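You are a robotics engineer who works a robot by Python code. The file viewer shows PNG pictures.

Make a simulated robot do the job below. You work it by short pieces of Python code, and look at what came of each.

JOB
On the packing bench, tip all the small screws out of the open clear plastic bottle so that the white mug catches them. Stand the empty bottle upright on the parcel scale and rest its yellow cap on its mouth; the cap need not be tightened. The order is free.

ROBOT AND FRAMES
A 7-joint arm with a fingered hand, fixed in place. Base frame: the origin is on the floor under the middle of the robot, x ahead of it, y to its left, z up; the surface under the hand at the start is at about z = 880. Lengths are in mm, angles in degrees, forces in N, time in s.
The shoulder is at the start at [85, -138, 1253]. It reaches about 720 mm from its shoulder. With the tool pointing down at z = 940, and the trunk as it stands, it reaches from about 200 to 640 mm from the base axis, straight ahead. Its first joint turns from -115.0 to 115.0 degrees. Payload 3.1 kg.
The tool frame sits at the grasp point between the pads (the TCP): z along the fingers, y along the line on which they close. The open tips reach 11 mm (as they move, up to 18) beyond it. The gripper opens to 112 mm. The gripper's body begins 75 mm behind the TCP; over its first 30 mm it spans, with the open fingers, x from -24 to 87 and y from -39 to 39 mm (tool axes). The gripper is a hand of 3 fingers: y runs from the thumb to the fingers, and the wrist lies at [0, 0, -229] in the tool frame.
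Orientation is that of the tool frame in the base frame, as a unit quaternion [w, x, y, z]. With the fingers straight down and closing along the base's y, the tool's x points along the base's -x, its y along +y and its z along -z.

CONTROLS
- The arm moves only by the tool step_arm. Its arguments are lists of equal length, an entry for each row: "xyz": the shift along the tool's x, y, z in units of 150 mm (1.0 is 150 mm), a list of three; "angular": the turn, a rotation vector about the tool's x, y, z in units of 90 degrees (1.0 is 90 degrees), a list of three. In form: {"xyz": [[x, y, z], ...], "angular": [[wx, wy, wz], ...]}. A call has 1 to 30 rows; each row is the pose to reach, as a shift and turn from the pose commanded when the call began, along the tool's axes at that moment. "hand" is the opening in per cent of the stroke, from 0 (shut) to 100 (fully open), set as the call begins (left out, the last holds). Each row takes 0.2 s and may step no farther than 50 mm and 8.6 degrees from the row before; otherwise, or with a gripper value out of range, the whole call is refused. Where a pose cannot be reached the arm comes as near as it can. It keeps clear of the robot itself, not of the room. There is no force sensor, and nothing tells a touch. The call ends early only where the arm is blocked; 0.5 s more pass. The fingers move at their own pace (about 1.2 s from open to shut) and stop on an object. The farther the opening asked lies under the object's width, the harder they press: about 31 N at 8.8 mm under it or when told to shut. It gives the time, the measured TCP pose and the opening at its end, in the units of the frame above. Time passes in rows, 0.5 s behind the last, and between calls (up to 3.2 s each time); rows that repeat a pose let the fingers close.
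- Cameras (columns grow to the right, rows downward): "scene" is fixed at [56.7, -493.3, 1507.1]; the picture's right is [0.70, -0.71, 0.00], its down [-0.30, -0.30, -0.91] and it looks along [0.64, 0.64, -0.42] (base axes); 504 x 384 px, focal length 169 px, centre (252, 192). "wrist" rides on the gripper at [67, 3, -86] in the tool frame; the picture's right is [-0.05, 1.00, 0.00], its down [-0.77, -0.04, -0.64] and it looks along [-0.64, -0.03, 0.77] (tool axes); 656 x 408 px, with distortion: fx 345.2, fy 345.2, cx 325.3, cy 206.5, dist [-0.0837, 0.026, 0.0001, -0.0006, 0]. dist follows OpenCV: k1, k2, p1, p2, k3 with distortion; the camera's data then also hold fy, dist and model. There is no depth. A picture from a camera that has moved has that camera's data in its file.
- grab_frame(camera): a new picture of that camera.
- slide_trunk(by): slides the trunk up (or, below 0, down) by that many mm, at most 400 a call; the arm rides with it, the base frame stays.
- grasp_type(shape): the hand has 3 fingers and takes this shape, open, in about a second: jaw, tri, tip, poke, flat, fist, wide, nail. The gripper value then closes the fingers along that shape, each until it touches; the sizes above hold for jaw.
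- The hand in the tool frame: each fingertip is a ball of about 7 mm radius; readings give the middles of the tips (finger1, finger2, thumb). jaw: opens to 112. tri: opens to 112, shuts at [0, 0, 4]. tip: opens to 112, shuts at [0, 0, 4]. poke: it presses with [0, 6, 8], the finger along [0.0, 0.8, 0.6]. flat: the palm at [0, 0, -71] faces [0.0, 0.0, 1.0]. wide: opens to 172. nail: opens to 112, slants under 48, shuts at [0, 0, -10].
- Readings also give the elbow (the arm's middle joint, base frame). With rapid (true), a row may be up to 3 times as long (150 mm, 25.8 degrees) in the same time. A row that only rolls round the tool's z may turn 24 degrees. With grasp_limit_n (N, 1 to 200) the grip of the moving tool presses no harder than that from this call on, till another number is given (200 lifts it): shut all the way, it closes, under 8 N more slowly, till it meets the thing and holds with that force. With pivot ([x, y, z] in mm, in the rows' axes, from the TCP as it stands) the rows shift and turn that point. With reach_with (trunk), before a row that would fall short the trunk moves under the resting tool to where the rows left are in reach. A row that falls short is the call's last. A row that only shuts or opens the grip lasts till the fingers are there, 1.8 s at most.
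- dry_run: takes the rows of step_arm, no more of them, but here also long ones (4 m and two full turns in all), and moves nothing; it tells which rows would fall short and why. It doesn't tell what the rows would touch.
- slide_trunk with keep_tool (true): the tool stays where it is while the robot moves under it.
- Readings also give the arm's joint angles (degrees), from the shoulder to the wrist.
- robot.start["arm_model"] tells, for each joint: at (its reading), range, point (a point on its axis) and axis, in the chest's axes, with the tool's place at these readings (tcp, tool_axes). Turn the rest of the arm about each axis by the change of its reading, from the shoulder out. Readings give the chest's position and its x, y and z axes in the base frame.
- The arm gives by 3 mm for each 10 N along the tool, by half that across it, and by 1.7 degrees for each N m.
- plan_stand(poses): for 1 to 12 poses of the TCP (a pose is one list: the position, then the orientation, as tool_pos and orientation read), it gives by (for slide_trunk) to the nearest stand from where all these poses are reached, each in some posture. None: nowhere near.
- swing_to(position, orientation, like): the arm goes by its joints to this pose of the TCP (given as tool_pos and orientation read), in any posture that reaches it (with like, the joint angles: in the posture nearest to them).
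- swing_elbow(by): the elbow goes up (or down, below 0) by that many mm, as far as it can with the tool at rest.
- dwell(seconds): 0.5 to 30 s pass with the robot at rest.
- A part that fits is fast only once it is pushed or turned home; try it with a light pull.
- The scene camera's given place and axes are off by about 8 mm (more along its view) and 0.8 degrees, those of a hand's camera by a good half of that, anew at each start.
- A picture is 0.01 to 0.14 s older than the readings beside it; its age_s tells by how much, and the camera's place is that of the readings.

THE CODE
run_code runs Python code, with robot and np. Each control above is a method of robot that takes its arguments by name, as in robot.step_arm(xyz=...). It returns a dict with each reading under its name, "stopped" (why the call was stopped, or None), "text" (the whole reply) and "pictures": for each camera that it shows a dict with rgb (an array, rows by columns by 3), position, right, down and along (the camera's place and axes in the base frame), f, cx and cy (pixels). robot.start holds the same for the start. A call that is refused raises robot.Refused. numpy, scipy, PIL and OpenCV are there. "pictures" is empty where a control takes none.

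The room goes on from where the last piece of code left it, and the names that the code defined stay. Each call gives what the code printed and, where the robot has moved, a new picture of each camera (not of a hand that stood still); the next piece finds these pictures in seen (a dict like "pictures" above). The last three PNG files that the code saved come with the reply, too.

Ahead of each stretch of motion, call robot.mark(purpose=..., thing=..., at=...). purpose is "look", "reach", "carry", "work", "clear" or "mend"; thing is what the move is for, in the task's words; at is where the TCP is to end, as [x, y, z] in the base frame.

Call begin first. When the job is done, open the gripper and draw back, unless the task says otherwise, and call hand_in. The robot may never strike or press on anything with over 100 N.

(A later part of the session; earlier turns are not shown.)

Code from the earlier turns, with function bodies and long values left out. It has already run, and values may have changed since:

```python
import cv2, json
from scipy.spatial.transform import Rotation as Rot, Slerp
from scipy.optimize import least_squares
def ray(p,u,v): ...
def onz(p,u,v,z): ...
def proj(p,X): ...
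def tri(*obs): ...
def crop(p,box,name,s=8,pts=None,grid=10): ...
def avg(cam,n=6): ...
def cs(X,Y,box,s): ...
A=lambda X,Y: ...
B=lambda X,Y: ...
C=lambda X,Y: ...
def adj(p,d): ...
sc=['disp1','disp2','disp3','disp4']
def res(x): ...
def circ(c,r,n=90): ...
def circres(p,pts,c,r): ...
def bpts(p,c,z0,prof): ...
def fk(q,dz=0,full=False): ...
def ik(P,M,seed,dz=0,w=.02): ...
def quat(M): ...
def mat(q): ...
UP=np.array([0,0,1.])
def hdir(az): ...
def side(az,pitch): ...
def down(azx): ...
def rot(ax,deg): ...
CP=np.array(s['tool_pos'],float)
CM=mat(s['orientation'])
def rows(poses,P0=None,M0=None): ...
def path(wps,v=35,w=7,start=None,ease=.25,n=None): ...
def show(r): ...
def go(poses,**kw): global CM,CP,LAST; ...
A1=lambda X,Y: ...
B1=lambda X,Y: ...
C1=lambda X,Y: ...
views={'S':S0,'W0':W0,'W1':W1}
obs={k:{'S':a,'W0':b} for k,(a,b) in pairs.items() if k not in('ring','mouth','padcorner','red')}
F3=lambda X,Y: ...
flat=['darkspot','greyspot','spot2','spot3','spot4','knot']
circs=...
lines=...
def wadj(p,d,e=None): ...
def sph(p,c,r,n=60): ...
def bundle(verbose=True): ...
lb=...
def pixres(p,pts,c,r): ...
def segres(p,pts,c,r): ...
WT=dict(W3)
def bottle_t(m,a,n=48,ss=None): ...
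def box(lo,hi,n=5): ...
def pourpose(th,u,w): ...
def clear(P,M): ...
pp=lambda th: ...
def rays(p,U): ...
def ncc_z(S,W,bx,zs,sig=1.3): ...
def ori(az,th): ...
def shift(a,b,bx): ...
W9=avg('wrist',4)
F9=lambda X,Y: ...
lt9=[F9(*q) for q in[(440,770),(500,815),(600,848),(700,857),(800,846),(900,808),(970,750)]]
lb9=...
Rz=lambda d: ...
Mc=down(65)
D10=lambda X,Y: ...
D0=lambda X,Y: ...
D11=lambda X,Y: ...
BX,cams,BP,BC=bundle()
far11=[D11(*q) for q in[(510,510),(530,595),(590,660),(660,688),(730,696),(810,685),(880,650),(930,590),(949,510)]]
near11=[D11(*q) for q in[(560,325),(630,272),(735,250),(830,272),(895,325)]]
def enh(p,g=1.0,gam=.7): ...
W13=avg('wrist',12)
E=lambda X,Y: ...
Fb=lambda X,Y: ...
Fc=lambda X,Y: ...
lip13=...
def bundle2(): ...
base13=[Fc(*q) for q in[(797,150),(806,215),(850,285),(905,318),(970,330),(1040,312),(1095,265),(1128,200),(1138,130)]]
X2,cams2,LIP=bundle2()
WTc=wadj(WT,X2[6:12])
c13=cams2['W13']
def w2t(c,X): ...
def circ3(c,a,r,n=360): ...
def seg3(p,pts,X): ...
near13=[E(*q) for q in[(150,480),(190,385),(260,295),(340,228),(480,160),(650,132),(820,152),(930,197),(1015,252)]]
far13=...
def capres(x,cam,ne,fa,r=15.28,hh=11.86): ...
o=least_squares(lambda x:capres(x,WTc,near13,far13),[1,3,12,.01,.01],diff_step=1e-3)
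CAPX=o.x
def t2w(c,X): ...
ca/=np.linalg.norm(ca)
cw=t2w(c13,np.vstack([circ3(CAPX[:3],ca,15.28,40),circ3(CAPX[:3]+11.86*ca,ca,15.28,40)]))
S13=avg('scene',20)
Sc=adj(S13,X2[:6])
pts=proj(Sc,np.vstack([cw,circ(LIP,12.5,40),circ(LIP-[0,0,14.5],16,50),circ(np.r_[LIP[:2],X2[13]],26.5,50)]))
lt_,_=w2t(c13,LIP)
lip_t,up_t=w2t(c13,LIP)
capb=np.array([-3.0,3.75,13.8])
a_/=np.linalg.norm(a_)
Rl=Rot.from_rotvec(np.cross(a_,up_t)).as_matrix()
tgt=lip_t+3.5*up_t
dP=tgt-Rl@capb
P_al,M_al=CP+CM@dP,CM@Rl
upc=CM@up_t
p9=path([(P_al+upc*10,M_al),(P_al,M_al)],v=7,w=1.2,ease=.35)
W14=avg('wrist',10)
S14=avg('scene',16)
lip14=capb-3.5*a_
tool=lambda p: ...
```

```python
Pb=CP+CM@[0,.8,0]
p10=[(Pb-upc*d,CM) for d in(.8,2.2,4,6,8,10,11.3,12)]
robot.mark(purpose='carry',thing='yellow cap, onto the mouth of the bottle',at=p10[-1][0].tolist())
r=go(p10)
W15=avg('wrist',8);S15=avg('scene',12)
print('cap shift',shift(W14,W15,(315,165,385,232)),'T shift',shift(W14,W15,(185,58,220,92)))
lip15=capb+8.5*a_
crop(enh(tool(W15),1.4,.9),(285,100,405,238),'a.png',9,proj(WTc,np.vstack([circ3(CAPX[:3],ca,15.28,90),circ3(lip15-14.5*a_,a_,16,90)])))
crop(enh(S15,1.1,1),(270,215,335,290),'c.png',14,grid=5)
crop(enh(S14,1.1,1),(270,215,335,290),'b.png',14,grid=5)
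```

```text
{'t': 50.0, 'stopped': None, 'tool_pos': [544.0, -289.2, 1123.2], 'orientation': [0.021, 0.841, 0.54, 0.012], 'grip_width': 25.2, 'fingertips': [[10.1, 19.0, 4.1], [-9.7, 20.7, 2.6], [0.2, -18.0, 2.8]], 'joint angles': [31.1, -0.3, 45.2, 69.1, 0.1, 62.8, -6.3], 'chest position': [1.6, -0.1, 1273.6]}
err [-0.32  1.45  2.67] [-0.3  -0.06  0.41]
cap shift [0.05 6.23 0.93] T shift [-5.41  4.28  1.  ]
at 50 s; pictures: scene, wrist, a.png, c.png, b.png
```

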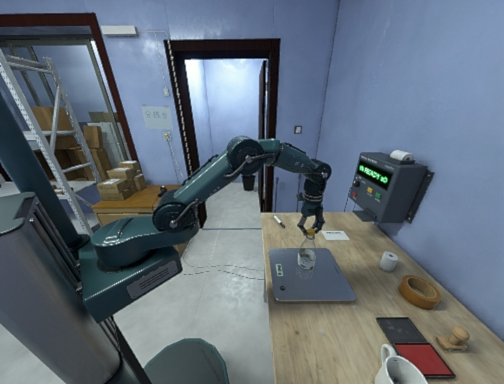

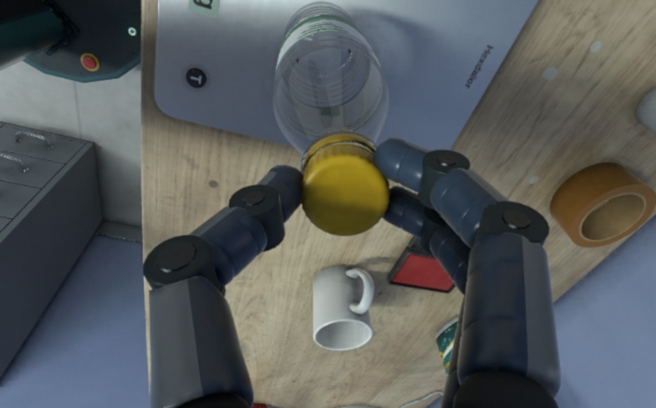

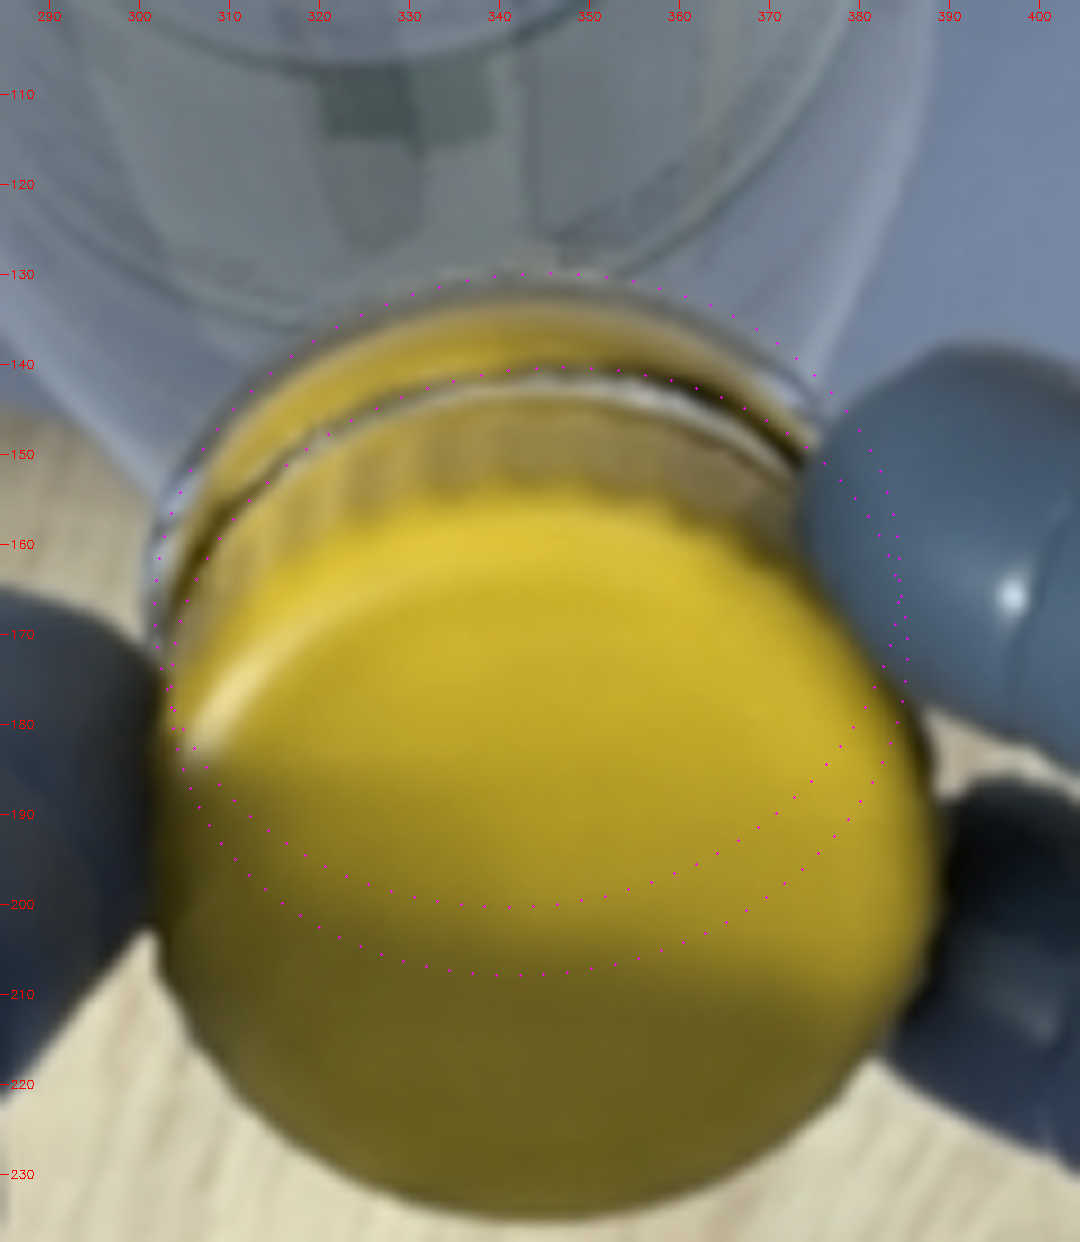

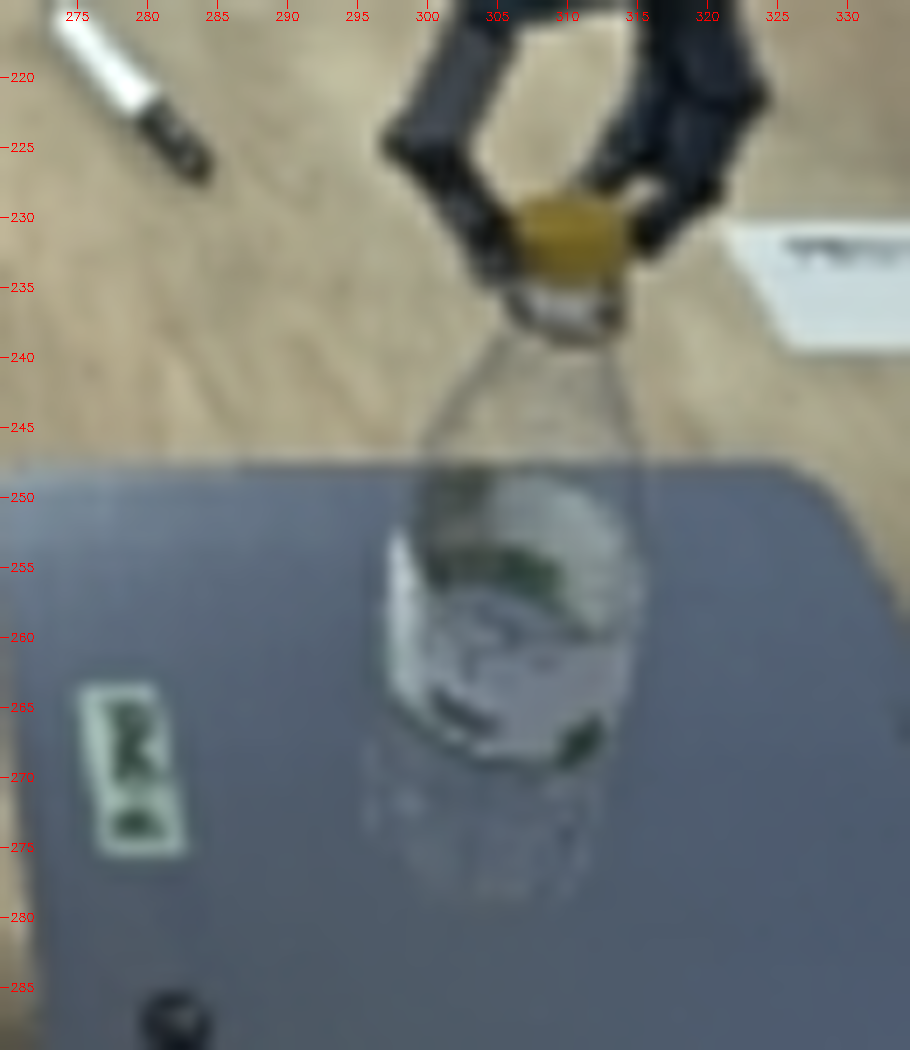

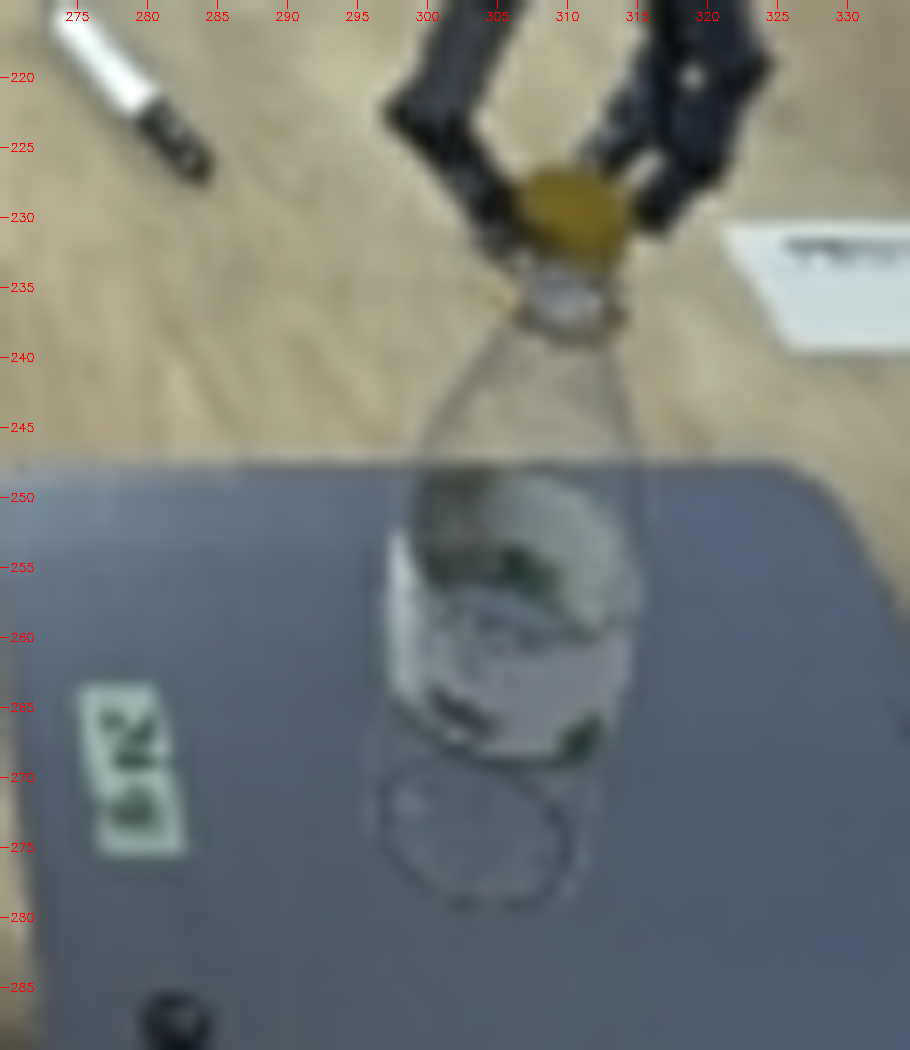

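```python
G9=lambda X,Y:cs(X,Y,(285,100),9)
W15=avg('wrist',12)
crop(enh(W15,1.4,.9),(290,120,400,242),'a.png',11)
crop(enh(S15,1.1,1),(295,215,330,250),'c.png',30,grid=5)
crop(enh(W15,1.3,.9),(150,0,430,150),'b.png',6)
print(W13['position'],W14['position'],W15['position'])
```

```text
[ 577.  -235.5 1247. ] [ 571.2 -227.5 1218.3] [ 572.  -227.1 1208.5]
at 50 s; pictures: a.png, c.png, b.png
```

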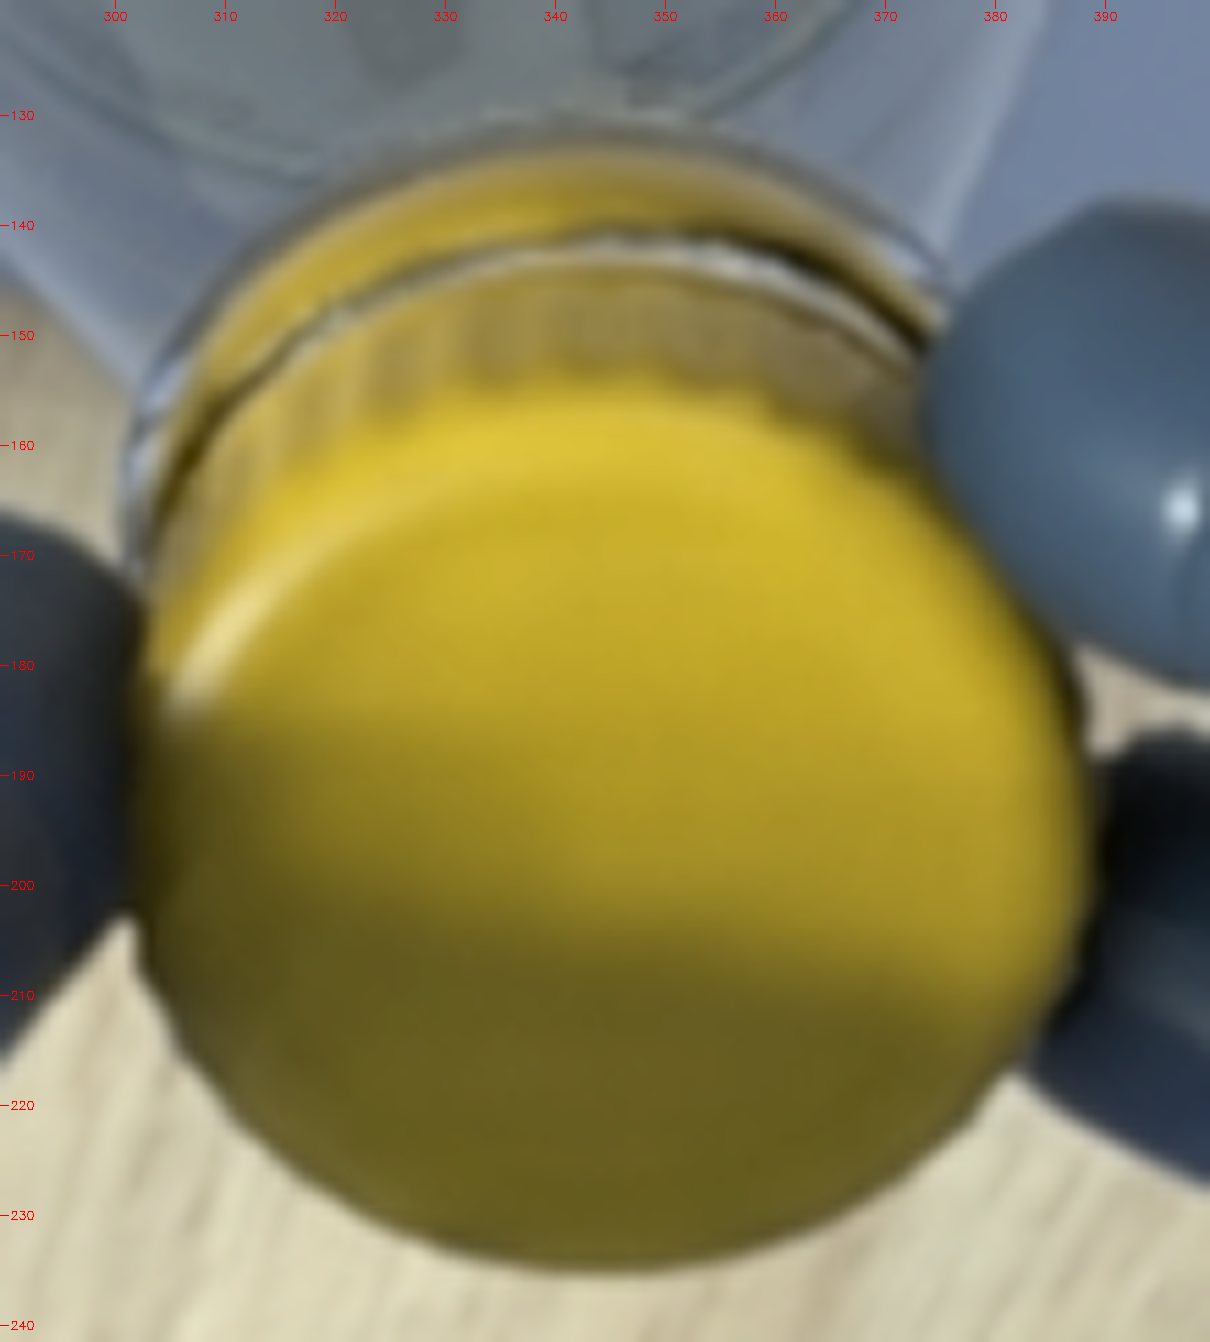

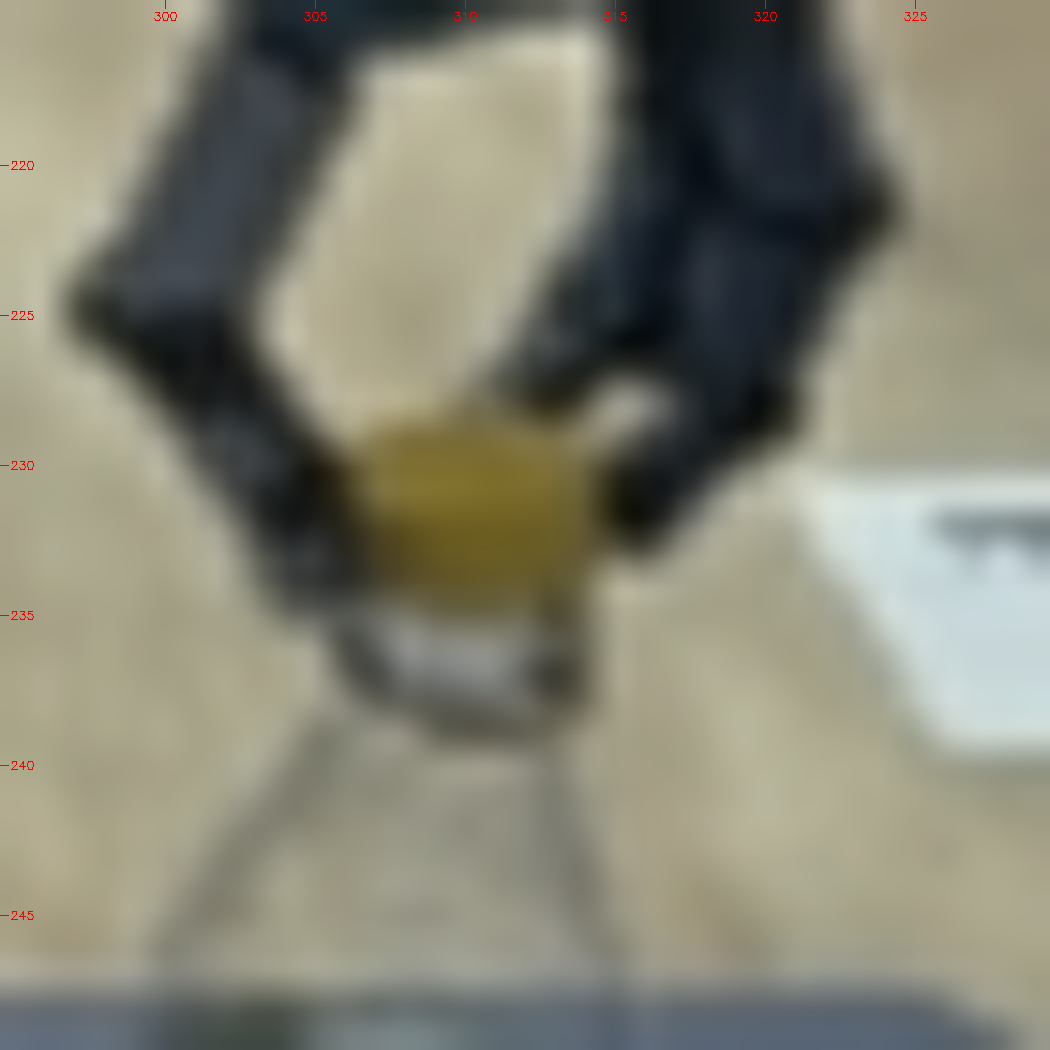

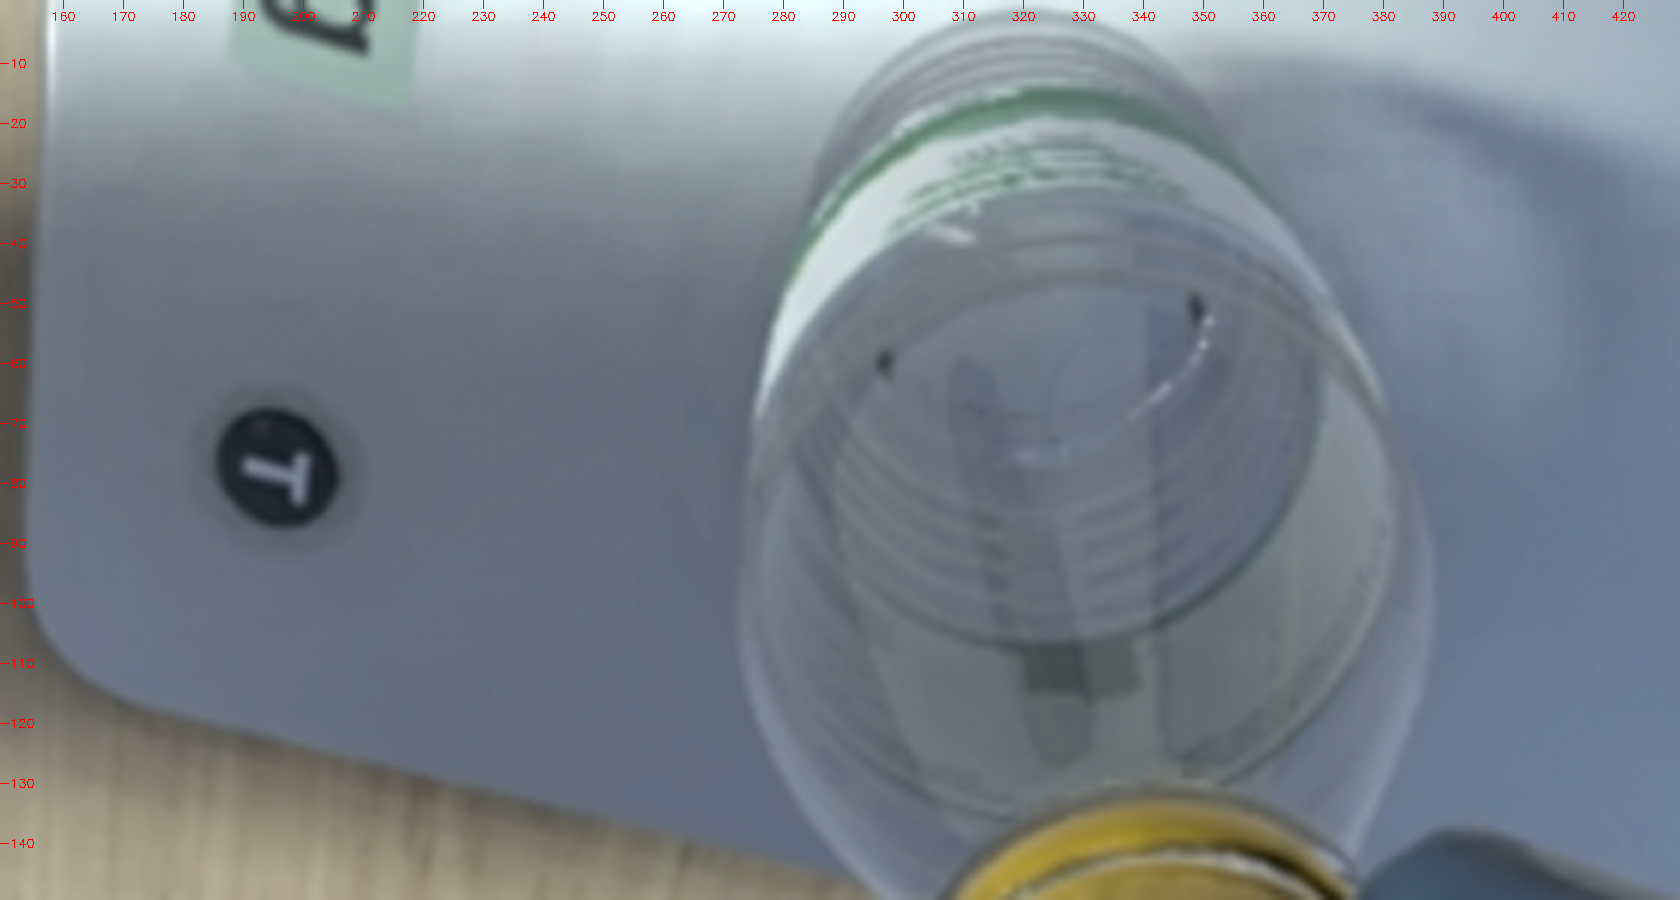

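```python
E5=lambda X,Y:cs(X,Y,(290,120),11)
near15=[E5(*q) for q in[(152,540),(185,470),(235,408),(330,335),(450,287),(600,265),(720,281),(830,325),(910,378)]]
far15=[E5(*q) for q in[(133,940),(175,1045),(250,1140),(350,1210),(470,1258),(600,1276),(750,1255),(880,1198),(970,1125),(1092,740),(1078,660)]]
o=least_squares(lambda x:capres(x,WTc,near15,far15),[-3,3,12,.2,.01],diff_step=1e-3);print('cap now',o.x[:3],np.degrees(np.arctan(o.x[3:])),o.fun);CAP15=o.x
ca15=np.array([o.x[3],o.x[4],-1]);ca15/=np.linalg.norm(ca15);print('mid',o.x[:3]+6*ca15,'before',CAPX[:3]+6*ca)
# flange outer edge (r fitted in W13 at 14.5 under the lip)
fl13=[Fb(*q) for q in[(200,540),(225,390),(300,275),(420,175),(540,128),(660,118),(800,140),(930,215),(1040,335),(1095,500)]]
fl14=[G9(*q) for q in[(170,480),(200,345),(290,228),(400,162),(550,135),(680,160),(790,228),(850,315),(872,390)]]
fl15=[E5(*q) for q in[(116,500),(135,390),(220,272),(330,185),(460,135),(600,118),(740,140),(860,200),(950,275)]]
c0=lip_t-14.5*up_t
o=least_squares(lambda x:seg3(WTc,fl13,circ3(np.r_[x[:2],c0[2]],up_t,x[2])),[.9,1.1,16],diff_step=1e-3);print('13',o.x,c0,o.fun);rf=o.x[2]
up15=Rl.T@up_t
for nm,f in(('14',fl14),('15',fl15)):
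    o=least_squares(lambda x:seg3(WTc,f,circ3(x,up15,rf)),[-3,3,25],diff_step=1e-3);print(nm,'free',o.x,'lip',o.x+14.5*up15,o.fun)
    z={'14':31.8,'15':22.0}[nm]
    o=least_squares(lambda x:seg3(WTc,f,circ3(np.r_[x,z],up15,rf)),[-3,3],diff_step=1e-3);print(nm,'fixed z',o.x,'lip',np.r_[o.x,z]+14.5*up15,o.fun)
lip15=np.r_[o.x,z]+14.5*up15
crop(enh(tool(W15),1.4,.9),(290,120,400,242),'a.png',11,proj(WTc,np.vstack([circ3(CAP15[:3],ca15,15.28,90),circ3(CAP15[:3]+11.86*ca15,ca15,15.28,90),circ3(lip15-14.5*up15,up15,rf,90)])))
```

```text
cap now [-4.62  2.73 11.67] [12.57  3.5 ] [ 0.38  0.72  0.62  0.21 -0.41 -0.41 -0.34 -0.11  0.45 -0.3  -0.34 -0.39 -0.57 -0.3   0.13  0.43  0.62  0.48 -0.69 -0.06]
mid [-3.31  3.09  5.83] before [-3.29  4.03  7.93]
13 [ 1.14  0.94 16.18] [ 0.91  1.16 59.54] [-0.2   0.17 -0.09  0.11  0.16 -0.05  0.09 -0.34 -0.06  0.23]
14 free [-2.78  3.85 31.89] lip [-2.78  4.46 17.4 ] [ 0.3  -0.24 -0.21 -0.    0.11  0.1   0.19 -0.09 -0.16]
14 fixed z [-2.75  3.85] lip [-2.75  4.46 17.31] [ 0.28 -0.25 -0.21  0.    0.12  0.11  0.18 -0.11 -0.18]
15 free [-3.96  2.73 21.11] lip [-3.96  3.34  6.62] [-0.32  0.42 -0.09  0.07 -0.06  0.02 -0.01 -0.28  0.24]
15 fixed z [-4.38  2.72] lip [-4.38  3.32  7.51] [-0.15  0.49 -0.11  0.   -0.14 -0.04 -0.02 -0.21  0.41]
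at 50 s; pictures: a.png
```

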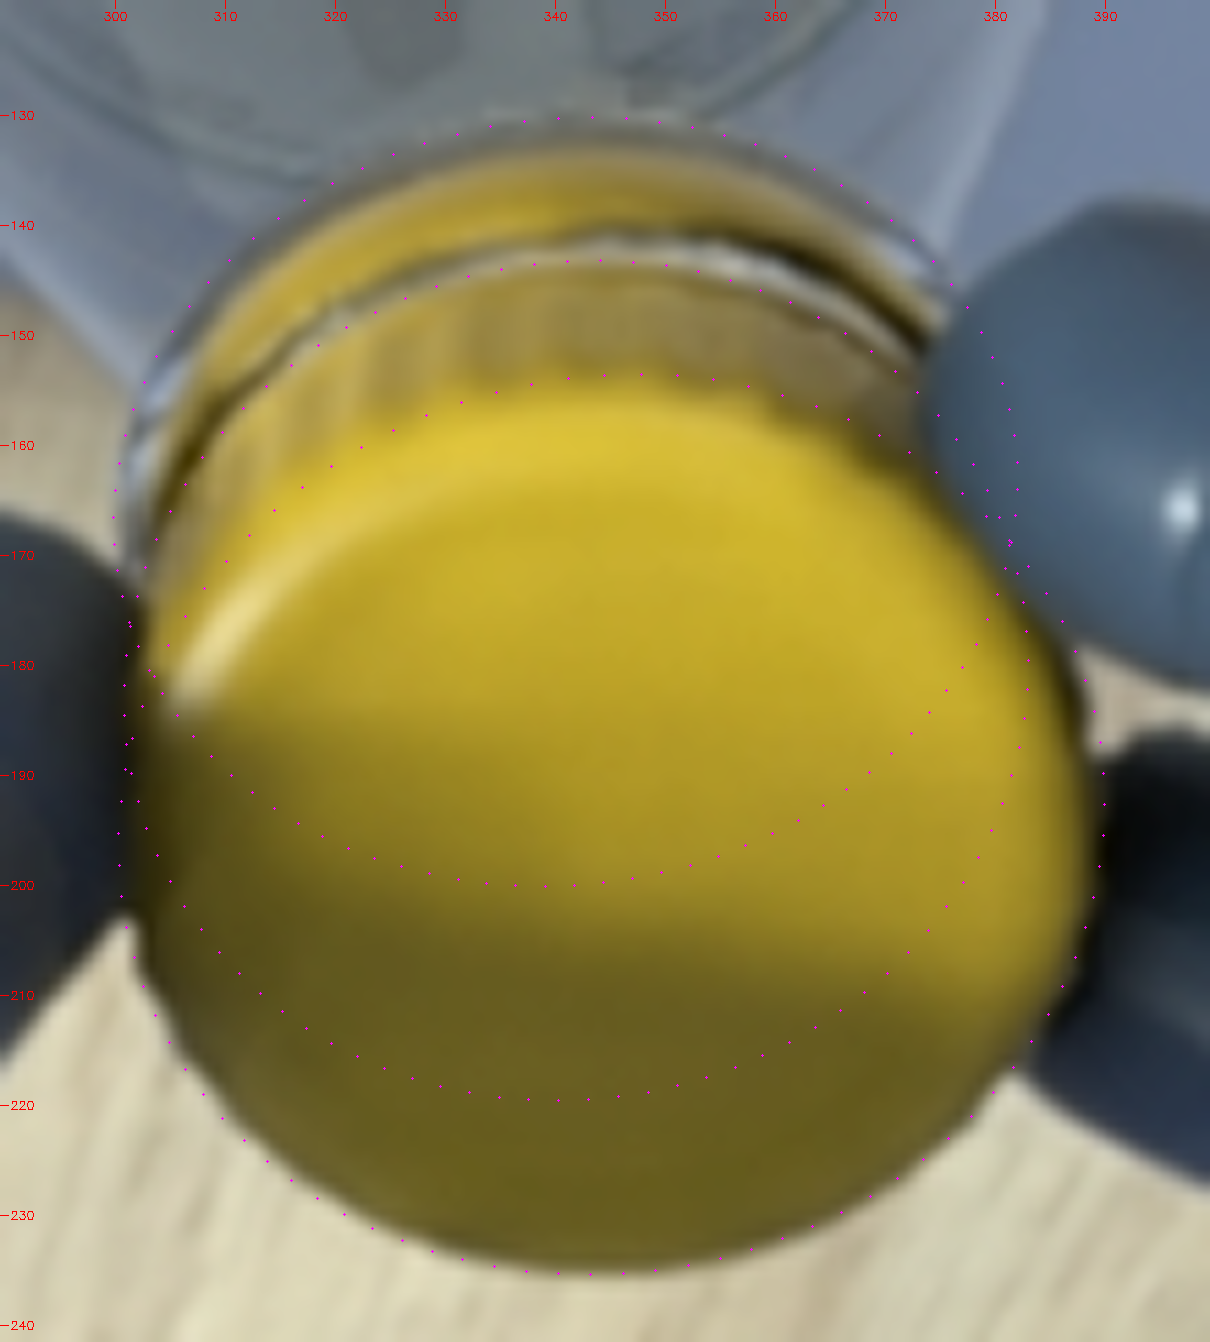

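```python
gray=lambda p:cv2.cvtColor(np.ascontiguousarray(p['rgb']),cv2.COLOR_RGB2GRAY)
def repose(cref,pref,pnew):
    """pose of picture pnew from bench and scale features of pref (posed as cref)"""
    m=np.zeros((408,656),np.uint8)
    m[140:230,170:235]=255;m[20:140,520:620]=255;m[235:395,255:305]=255;m[30:140,475:560]=255
    m[40:110,185:240]=255;m[25:90,455:505]=255
    f=cv2.goodFeaturesToTrack(gray(pref),150,.003,7,mask=m,blockSize=7).reshape(-1,2)
    X=[]
    for u,v in f:
        P=onz(cref,u,v,X2[13]);ons=P@hdir(44.66)>77 and 462<P@hdir(-45.5)<756
        X.append(P+[0,0,2.5 if np.linalg.norm(P-BP['T'])<14 else 0] if False else (onz(cref,u,v,X2[13]+(2.5 if np.linalg.norm(P-BP['T'])<14 else 0)) if ons else onz(cref,u,v,X2[12])))
    X=np.array(X);c0=wadj(pnew,X2[6:12]);g0=proj(c0,X).astype(np.float32)
    g,st,er=cv2.calcOpticalFlowPyrLK(gray(pref),gray(pnew),f.astype(np.float32).reshape(-1,1,2),g0.reshape(-1,1,2).copy(),winSize=(15,15),maxLevel=1,flags=cv2.OPTFLOW_USE_INITIAL_FLOW)
    g=g.reshape(-1,2);ok=(st.ravel()==1)&(np.linalg.norm(g-g0,axis=1)<4)
    o=least_squares(lambda d:np.r_[((proj(adj(c0,d),X[ok])-g[ok])/.25).ravel(),d[:3]/1.5,d[3:]/.3],np.zeros(6),loss='cauchy')
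    print('n',ok.sum(),'d',o.x,'med res',np.median(np.abs(o.fun))*.25);return adj(c0,o.x)
c14=repose(c13,W13,W14);c15=repose(c14,W14,W15)
for nm,c,f in(('13',c13,fl13),('14',c14,fl14),('15',c15,fl15)):
    o=least_squares(lambda x:seg3(c,f,circ3(np.r_[x,LIP[2]-14.5],UP,rf)),LIP[:2],diff_step=1e-5)
    d=np.r_[o.x,0]-np.r_[LIP[:2],0];tcp=t2w(c,[0,0,0])[0]
    print(nm,'neck off (tool x,y)',(Mc.T@d)[:2],'TCP-LIP in Mc axes',Mc.T@(tcp-LIP))
print('cap bottom 14',Mc.T@(t2w(c14,CAPX[:3])[0]-LIP),'15',Mc.T@(t2w(c15,CAP15[:3])[0]-LIP))
```

```text
n 94 d [-0.27  0.52  0.96 -0.1   0.01  0.08] med res 0.18367677093829116
n 131 d [ 0.18  0.85  0.22 -0.14 -0.08 -0.07] med res 0.2638938427396198
13 neck off (tool x,y) [ 0.23 -0.21] TCP-LIP in Mc axes [ -0.81  -0.97 -45.05]
14 neck off (tool x,y) [ 0.76 -0.64] TCP-LIP in Mc axes [  3.8   -6.04 -17.58]
15 neck off (tool x,y) [ 0.17 -0.87] TCP-LIP in Mc axes [ 4.65 -4.74 -7.29]
cap bottom 14 [ 0.58 -1.61 -3.87] 15 [-0.04 -1.36  4.18]
at 50 s; pictures: none, as the robot has not moved
```

```python
LIPc=P_al+M_al@np.array([-2.78,4.46,17.4]);upw=upc/np.linalg.norm(upc)
xw=M_al[:,0]-upw*(M_al[:,0]@upw);xw/=np.linalg.norm(xw);yw=np.cross(-upw,xw)
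cb=CAP15[:3].copy();aw=CM@ca15;Mref=CM.copy()
rv=np.cross(aw,upw);rv=rv/np.linalg.norm(rv)*np.arccos(aw@upw);print('level by',np.degrees(rv))
now=CP+CM@cb-LIPc;print('now',now@xw,now@yw,-now@upw)
def cappose(fr,dx,dy,dep):
    M=Rot.from_rotvec(rv*fr).as_matrix()@Mref;return (LIPc+dx*xw+dy*yw-dep*upw-M@cb,M)
keys=[(.05,-1.7,-.3,4.6),(.17,-1.6,-.3,3.1),(.33,-1.6,-.2,2.2),(.48,-1.7,-.2,1.7),(.62,-1.7,-.2,1.9),(.78,-1.6,-.2,2.6),(.92,-1.4,-.2,3.5),(1,-1.1,-.2,4.6),(1,-1.0,-.2,5.5)]
p11=[cappose(*k) for k in keys]
t=robot.dry_run(**rows(p11))['text'];print(t)
if t.startswith('every'):
    robot.mark(purpose='mend',thing='yellow cap, caught askew on the mouth',at=p11[-1][0].tolist())
    r=go(p11)
    W16=avg('wrist',10);S16=avg('scene',12)
    print('cap shift',shift(W15,W16,(315,175,380,238)))
    lip16=CM.T@(LIPc-CP);up16=CM.T@upw
    crop(enh(tool(W16),1.4,.9),(290,120,400,242),'a.png',11,proj(WTc,np.vstack([circ3(cb,ca15,15.28,90),circ3(cb+11.86*ca15,ca15,15.28,90),circ3(lip16-14.5*up16,up16,rf,90)])))
    crop(enh(S16,1.1,1),(270,215,335,290),'c.png',14,grid=5)
```

```text
level by [10.91 -6.28  0.04]
now -1.8361779665903668 -1.171702417600688 6.317727389161547
every row is in reach
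fingertips at the last pose, as now bent (base frame): [[566.0, -290.0, 1121.0], [559.0, -308.0, 1118.0], [528.0, -283.0, 1117.0]]
{'t': 52.1, 'stopped': None, 'tool_pos': [543.7, -291.7, 1125.0], 'orientation': [-0.031, 0.838, 0.534, 0.11], 'grip_width': 25.3, 'fingertips': [[10.1, 19.5, 4.1], [-10.8, 22.1, 3.2], [-0.4, -17.0, 2.9]], 'joint angles': [36.0, 0.5, 47.2, 66.5, 14.4, 65.7, -17.3], 'chest position': [1.3, -0.3, 1273.5]}
err [-0.54  0.88  2.99] [-0.15 -0.1   0.24]
Traceback (most recent call last):
  File "code43", line 16, in <module>
    print('cap shift',shift(W15,W16,(315,175,380,238)))
                      ~~~~~^^^^^^^^^^^^^^^^^^^^^^^^^^^
  File "code24", line 8, in shift
    c,w=cv2.findTransformECC(g(a)[y0:y1,x0:x1].copy(),g(b),w,cv2.MOTION_TRANSLATION,(3,100,1e-6),None,3);return np.round([w[0,2]-x0,w[1,2]-y0,c],2)
        ~~~~~~~~~~~~~~~~~~~~^^^^^^^^^^^^^^^^^^^^^^^^^^^^^^^^^^^^^^^^^^^^^^^^^^^^^^^^^^^^^^^^^^^^^^^^^^^^
cv2.error: OpenCV(4.12.0) /io/opencv/modules/video/src/ecc.cpp:589: error: (-7:Iterations do not converge) The algorithm stopped before its convergence. The correlation is going to be minimized. Images may be uncorrelated or non-overlapped in function 'findTransformECC'
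at 52 s; pictures: scene, wrist
```

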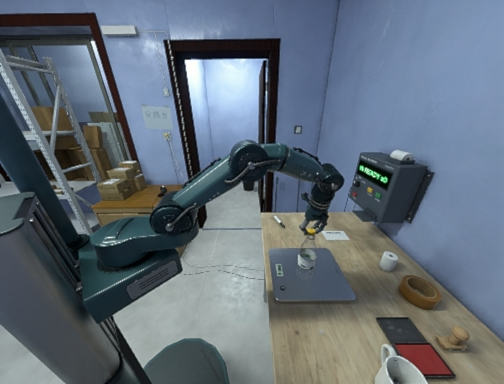

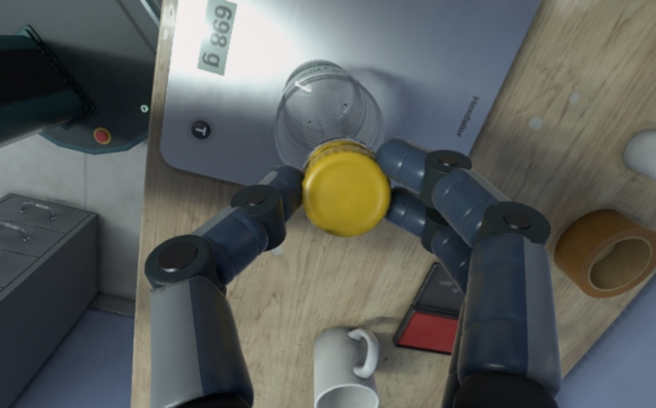

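```python
lip16=CM.T@(LIPc-CP);up16=CM.T@upw;print(lip16,up16)
crop(enh(tool(W16),1.1,1),(290,120,400,242),'a.png',11,proj(WTc,np.vstack([circ3(cb,ca15,15.28,90),circ3(cb+11.86*ca15,ca15,15.28,90),circ3(lip16-14.5*up16,up16,rf,90)])))
crop(enh(tool(W16),1.1,1),(290,120,400,242),'b.png',11)
crop(enh(S16,1.1,1),(295,215,330,250),'c.png',30,grid=5)
```

```text
[-2.45  3.24  6.54] [ 0.22  0.06 -0.97]
at 52 s; pictures: a.png, b.png, c.png
```

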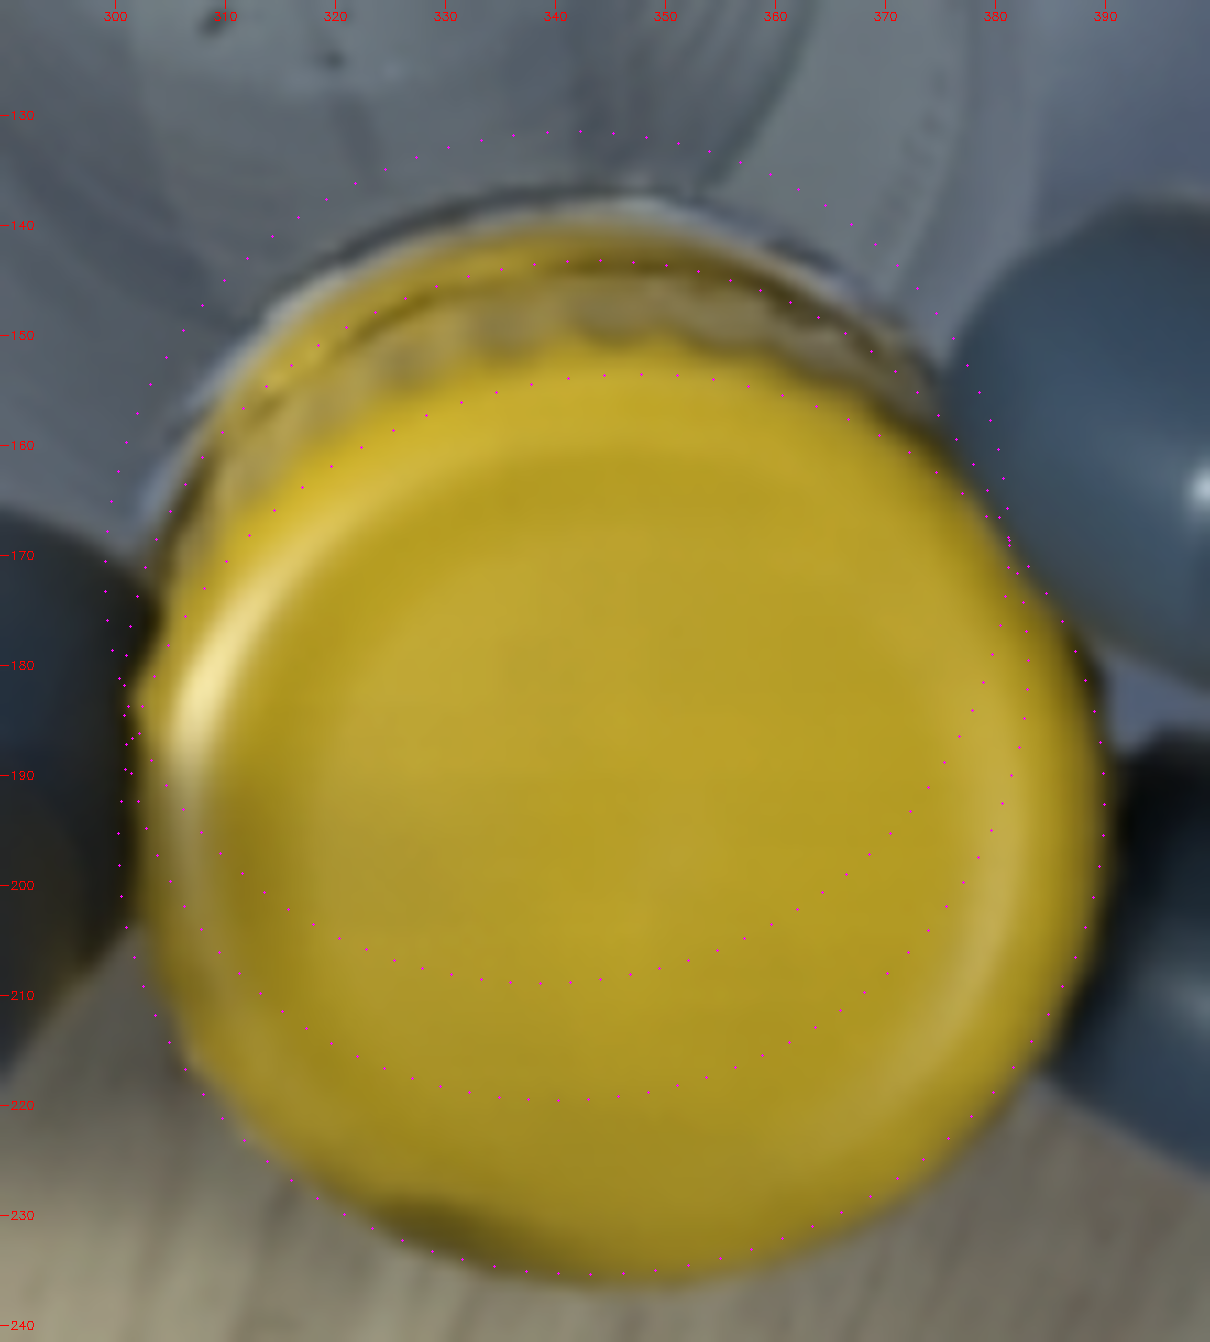

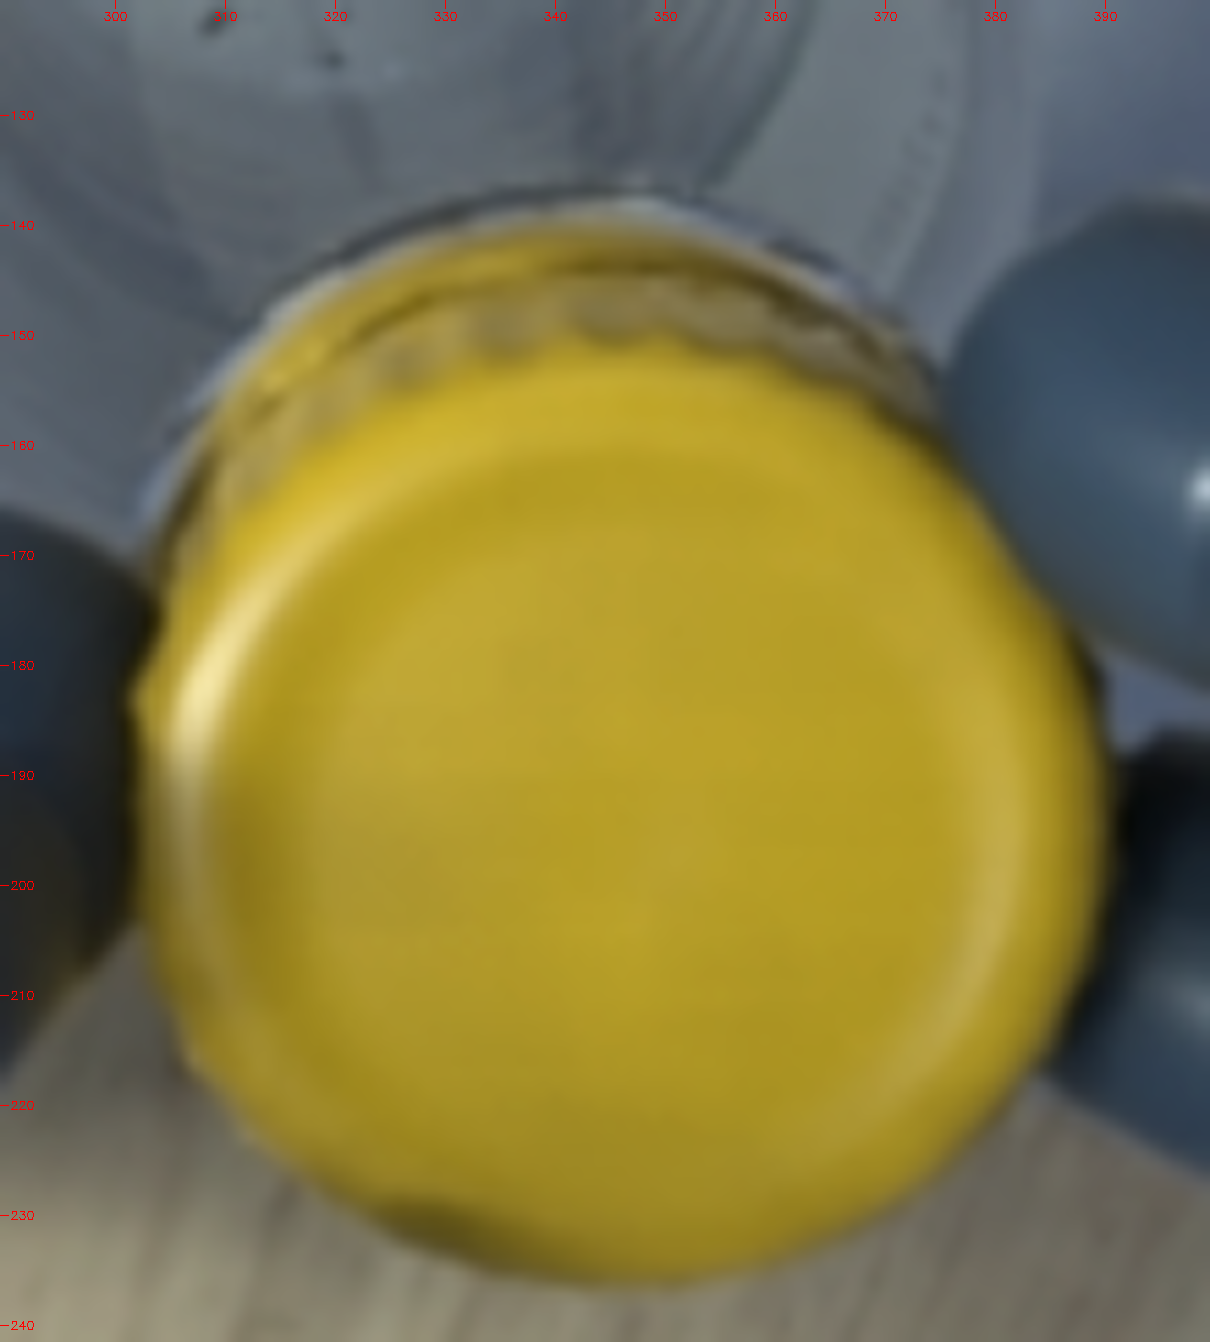

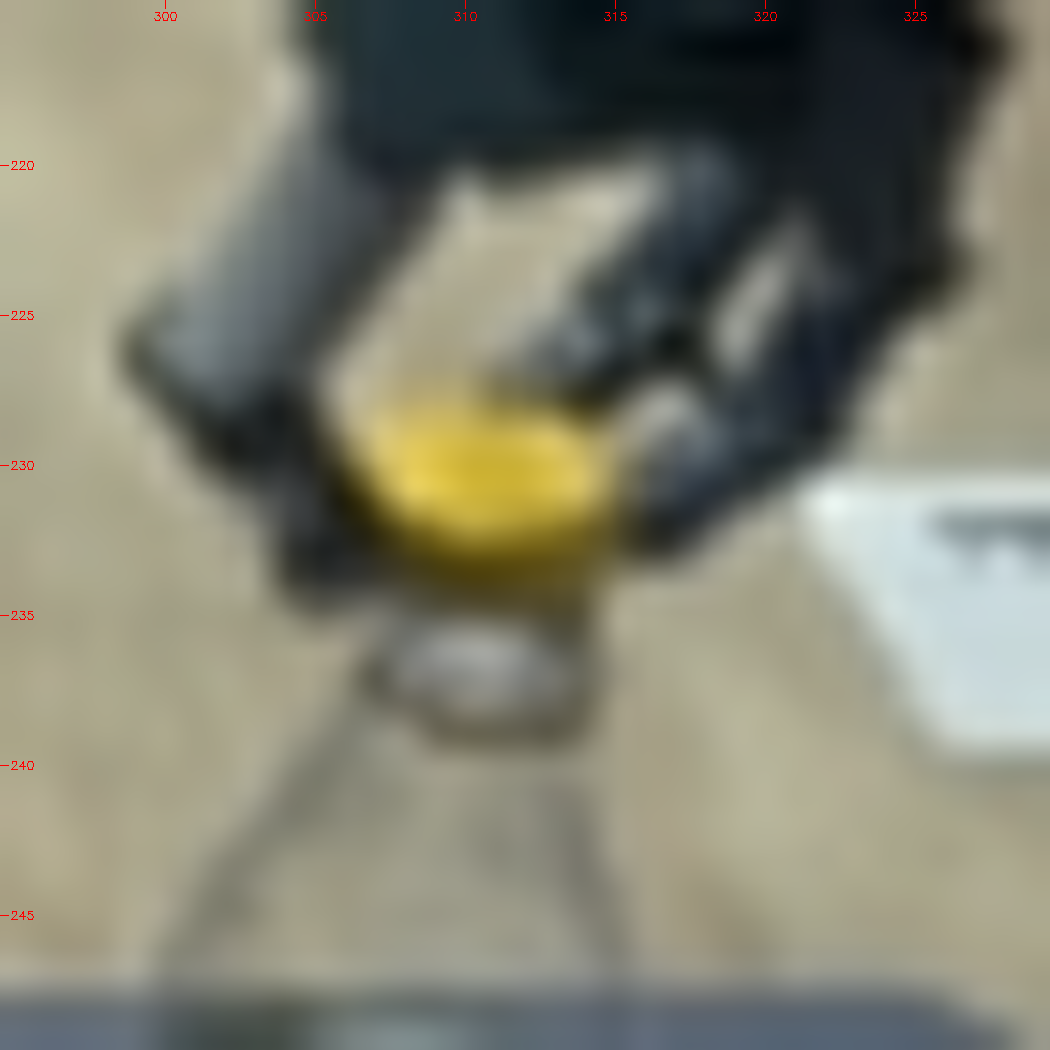

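```python
near16=[E5(*q) for q in[(150,560),(185,490),(262,402),(360,322),(470,280),(600,258),(720,272),(830,318),(900,362)]]
far16=[E5(*q) for q in[(137,760),(140,930),(185,1050),(260,1150),(370,1228),(490,1274),(630,1290),(780,1265),(900,1205),(1020,1095),(1113,760),(1104,690)]]
fl16=[E5(*q) for q in[(135,500),(165,430),(250,315),(350,240),(460,196),(590,178),(720,200),(830,252),(910,322)]]
o=least_squares(lambda x:capres(x,WTc,near16,far16),[-3,3,12,.2,.01],diff_step=1e-3);print('cap now',o.x[:3],np.degrees(np.arctan(o.x[3:])),o.fun);CAP16=o.x
ca16=np.array([o.x[3],o.x[4],-1]);ca16/=np.linalg.norm(ca16);print('mid',o.x[:3]+6*ca16,'tilt to vertical',np.degrees(np.cross(up16,ca16)))
o=least_squares(lambda x:seg3(WTc,fl16,circ3(x,up16,rf)),[-3,3,25],diff_step=1e-3);print('free',o.x,'lip',o.x+14.5*up16,o.fun)
c16=repose(c15,W15,W16)
for nm,c,f in(('14',c14,fl14),('15',c15,fl15),('16',c16,fl16),('16raw',wadj(W16,X2[6:12]),fl16)):
    o=least_squares(lambda x:seg3(c,f,circ3(np.r_[x,LIP[2]-14.5],UP,rf)),LIP[:2],diff_step=1e-5)
    d=np.r_[o.x,0]-np.r_[LIP[:2],0];tcp=t2w(c,[0,0,0])[0]
    print(nm,'neck off (tool x,y)',(Mc.T@d)[:2],'TCP-LIP in Mc axes',Mc.T@(tcp-LIP),'cap bottom',Mc.T@(t2w(c,{'14':CAPX,'15':CAP15}.get(nm,CAP16)[:3])[0]-LIP))
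crop(enh(W16,1.1,1),(190,0,410,180),'a.png',7)
crop(enh(S16,1.1,1),(270,215,335,290),'b.png',14,grid=5)
for nm,S_ in(('14',S14),('15',S15),('16',S16)):print(nm,shift(S13,S_,(298,238,318,247)),shift(S13,S_,(295,250,318,272)))
```

```text
cap now [-4.04  3.03 10.36] [14.51  4.11] [ 0.56  0.44 -0.16  0.25 -0.11  0.16  0.16 -0.06  0.26 -0.1  -0.42 -0.47 -0.33 -0.38 -0.11  0.33  0.7   0.53  0.3  -0.89 -0.53]
mid [-2.54  3.44  4.57] tilt to vertical [ 0.57 -1.93  0.01]
free [-7.82  2.66 21.42] lip [-4.67  3.52  7.3 ] [ 0.12 -0.06 -0.09 -0.04 -0.05  0.15  0.03  0.02 -0.07]
n 36 d [-0.25 -0.79  0.3  -0.14 -0.08 -0.12] med res 0.2024513990319292
14 neck off (tool x,y) [ 0.76 -0.64] TCP-LIP in Mc axes [  3.8   -6.04 -17.58] cap bottom [ 0.58 -1.61 -3.87]
15 neck off (tool x,y) [ 0.17 -0.87] TCP-LIP in Mc axes [ 4.65 -4.74 -7.29] cap bottom [-0.04 -1.36  4.18]
16 neck off (tool x,y) [-1.89  0.51] TCP-LIP in Mc axes [ 1.37 -3.71 -8.64] cap bottom [-0.39  0.05  2.11]
16raw neck off (tool x,y) [-0.73  0.19] TCP-LIP in Mc axes [ 2.38 -3.96 -8.24] cap bottom [ 0.65 -0.22  2.52]
14 [0.01 0.04 0.99] [0.02 0.07 0.99]
15 [0.22 0.07 0.98] [0.05 0.15 0.99]
16 [0.5  0.16 0.98] [0.41 0.41 0.86]
at 52 s; pictures: a.png, b.png
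```

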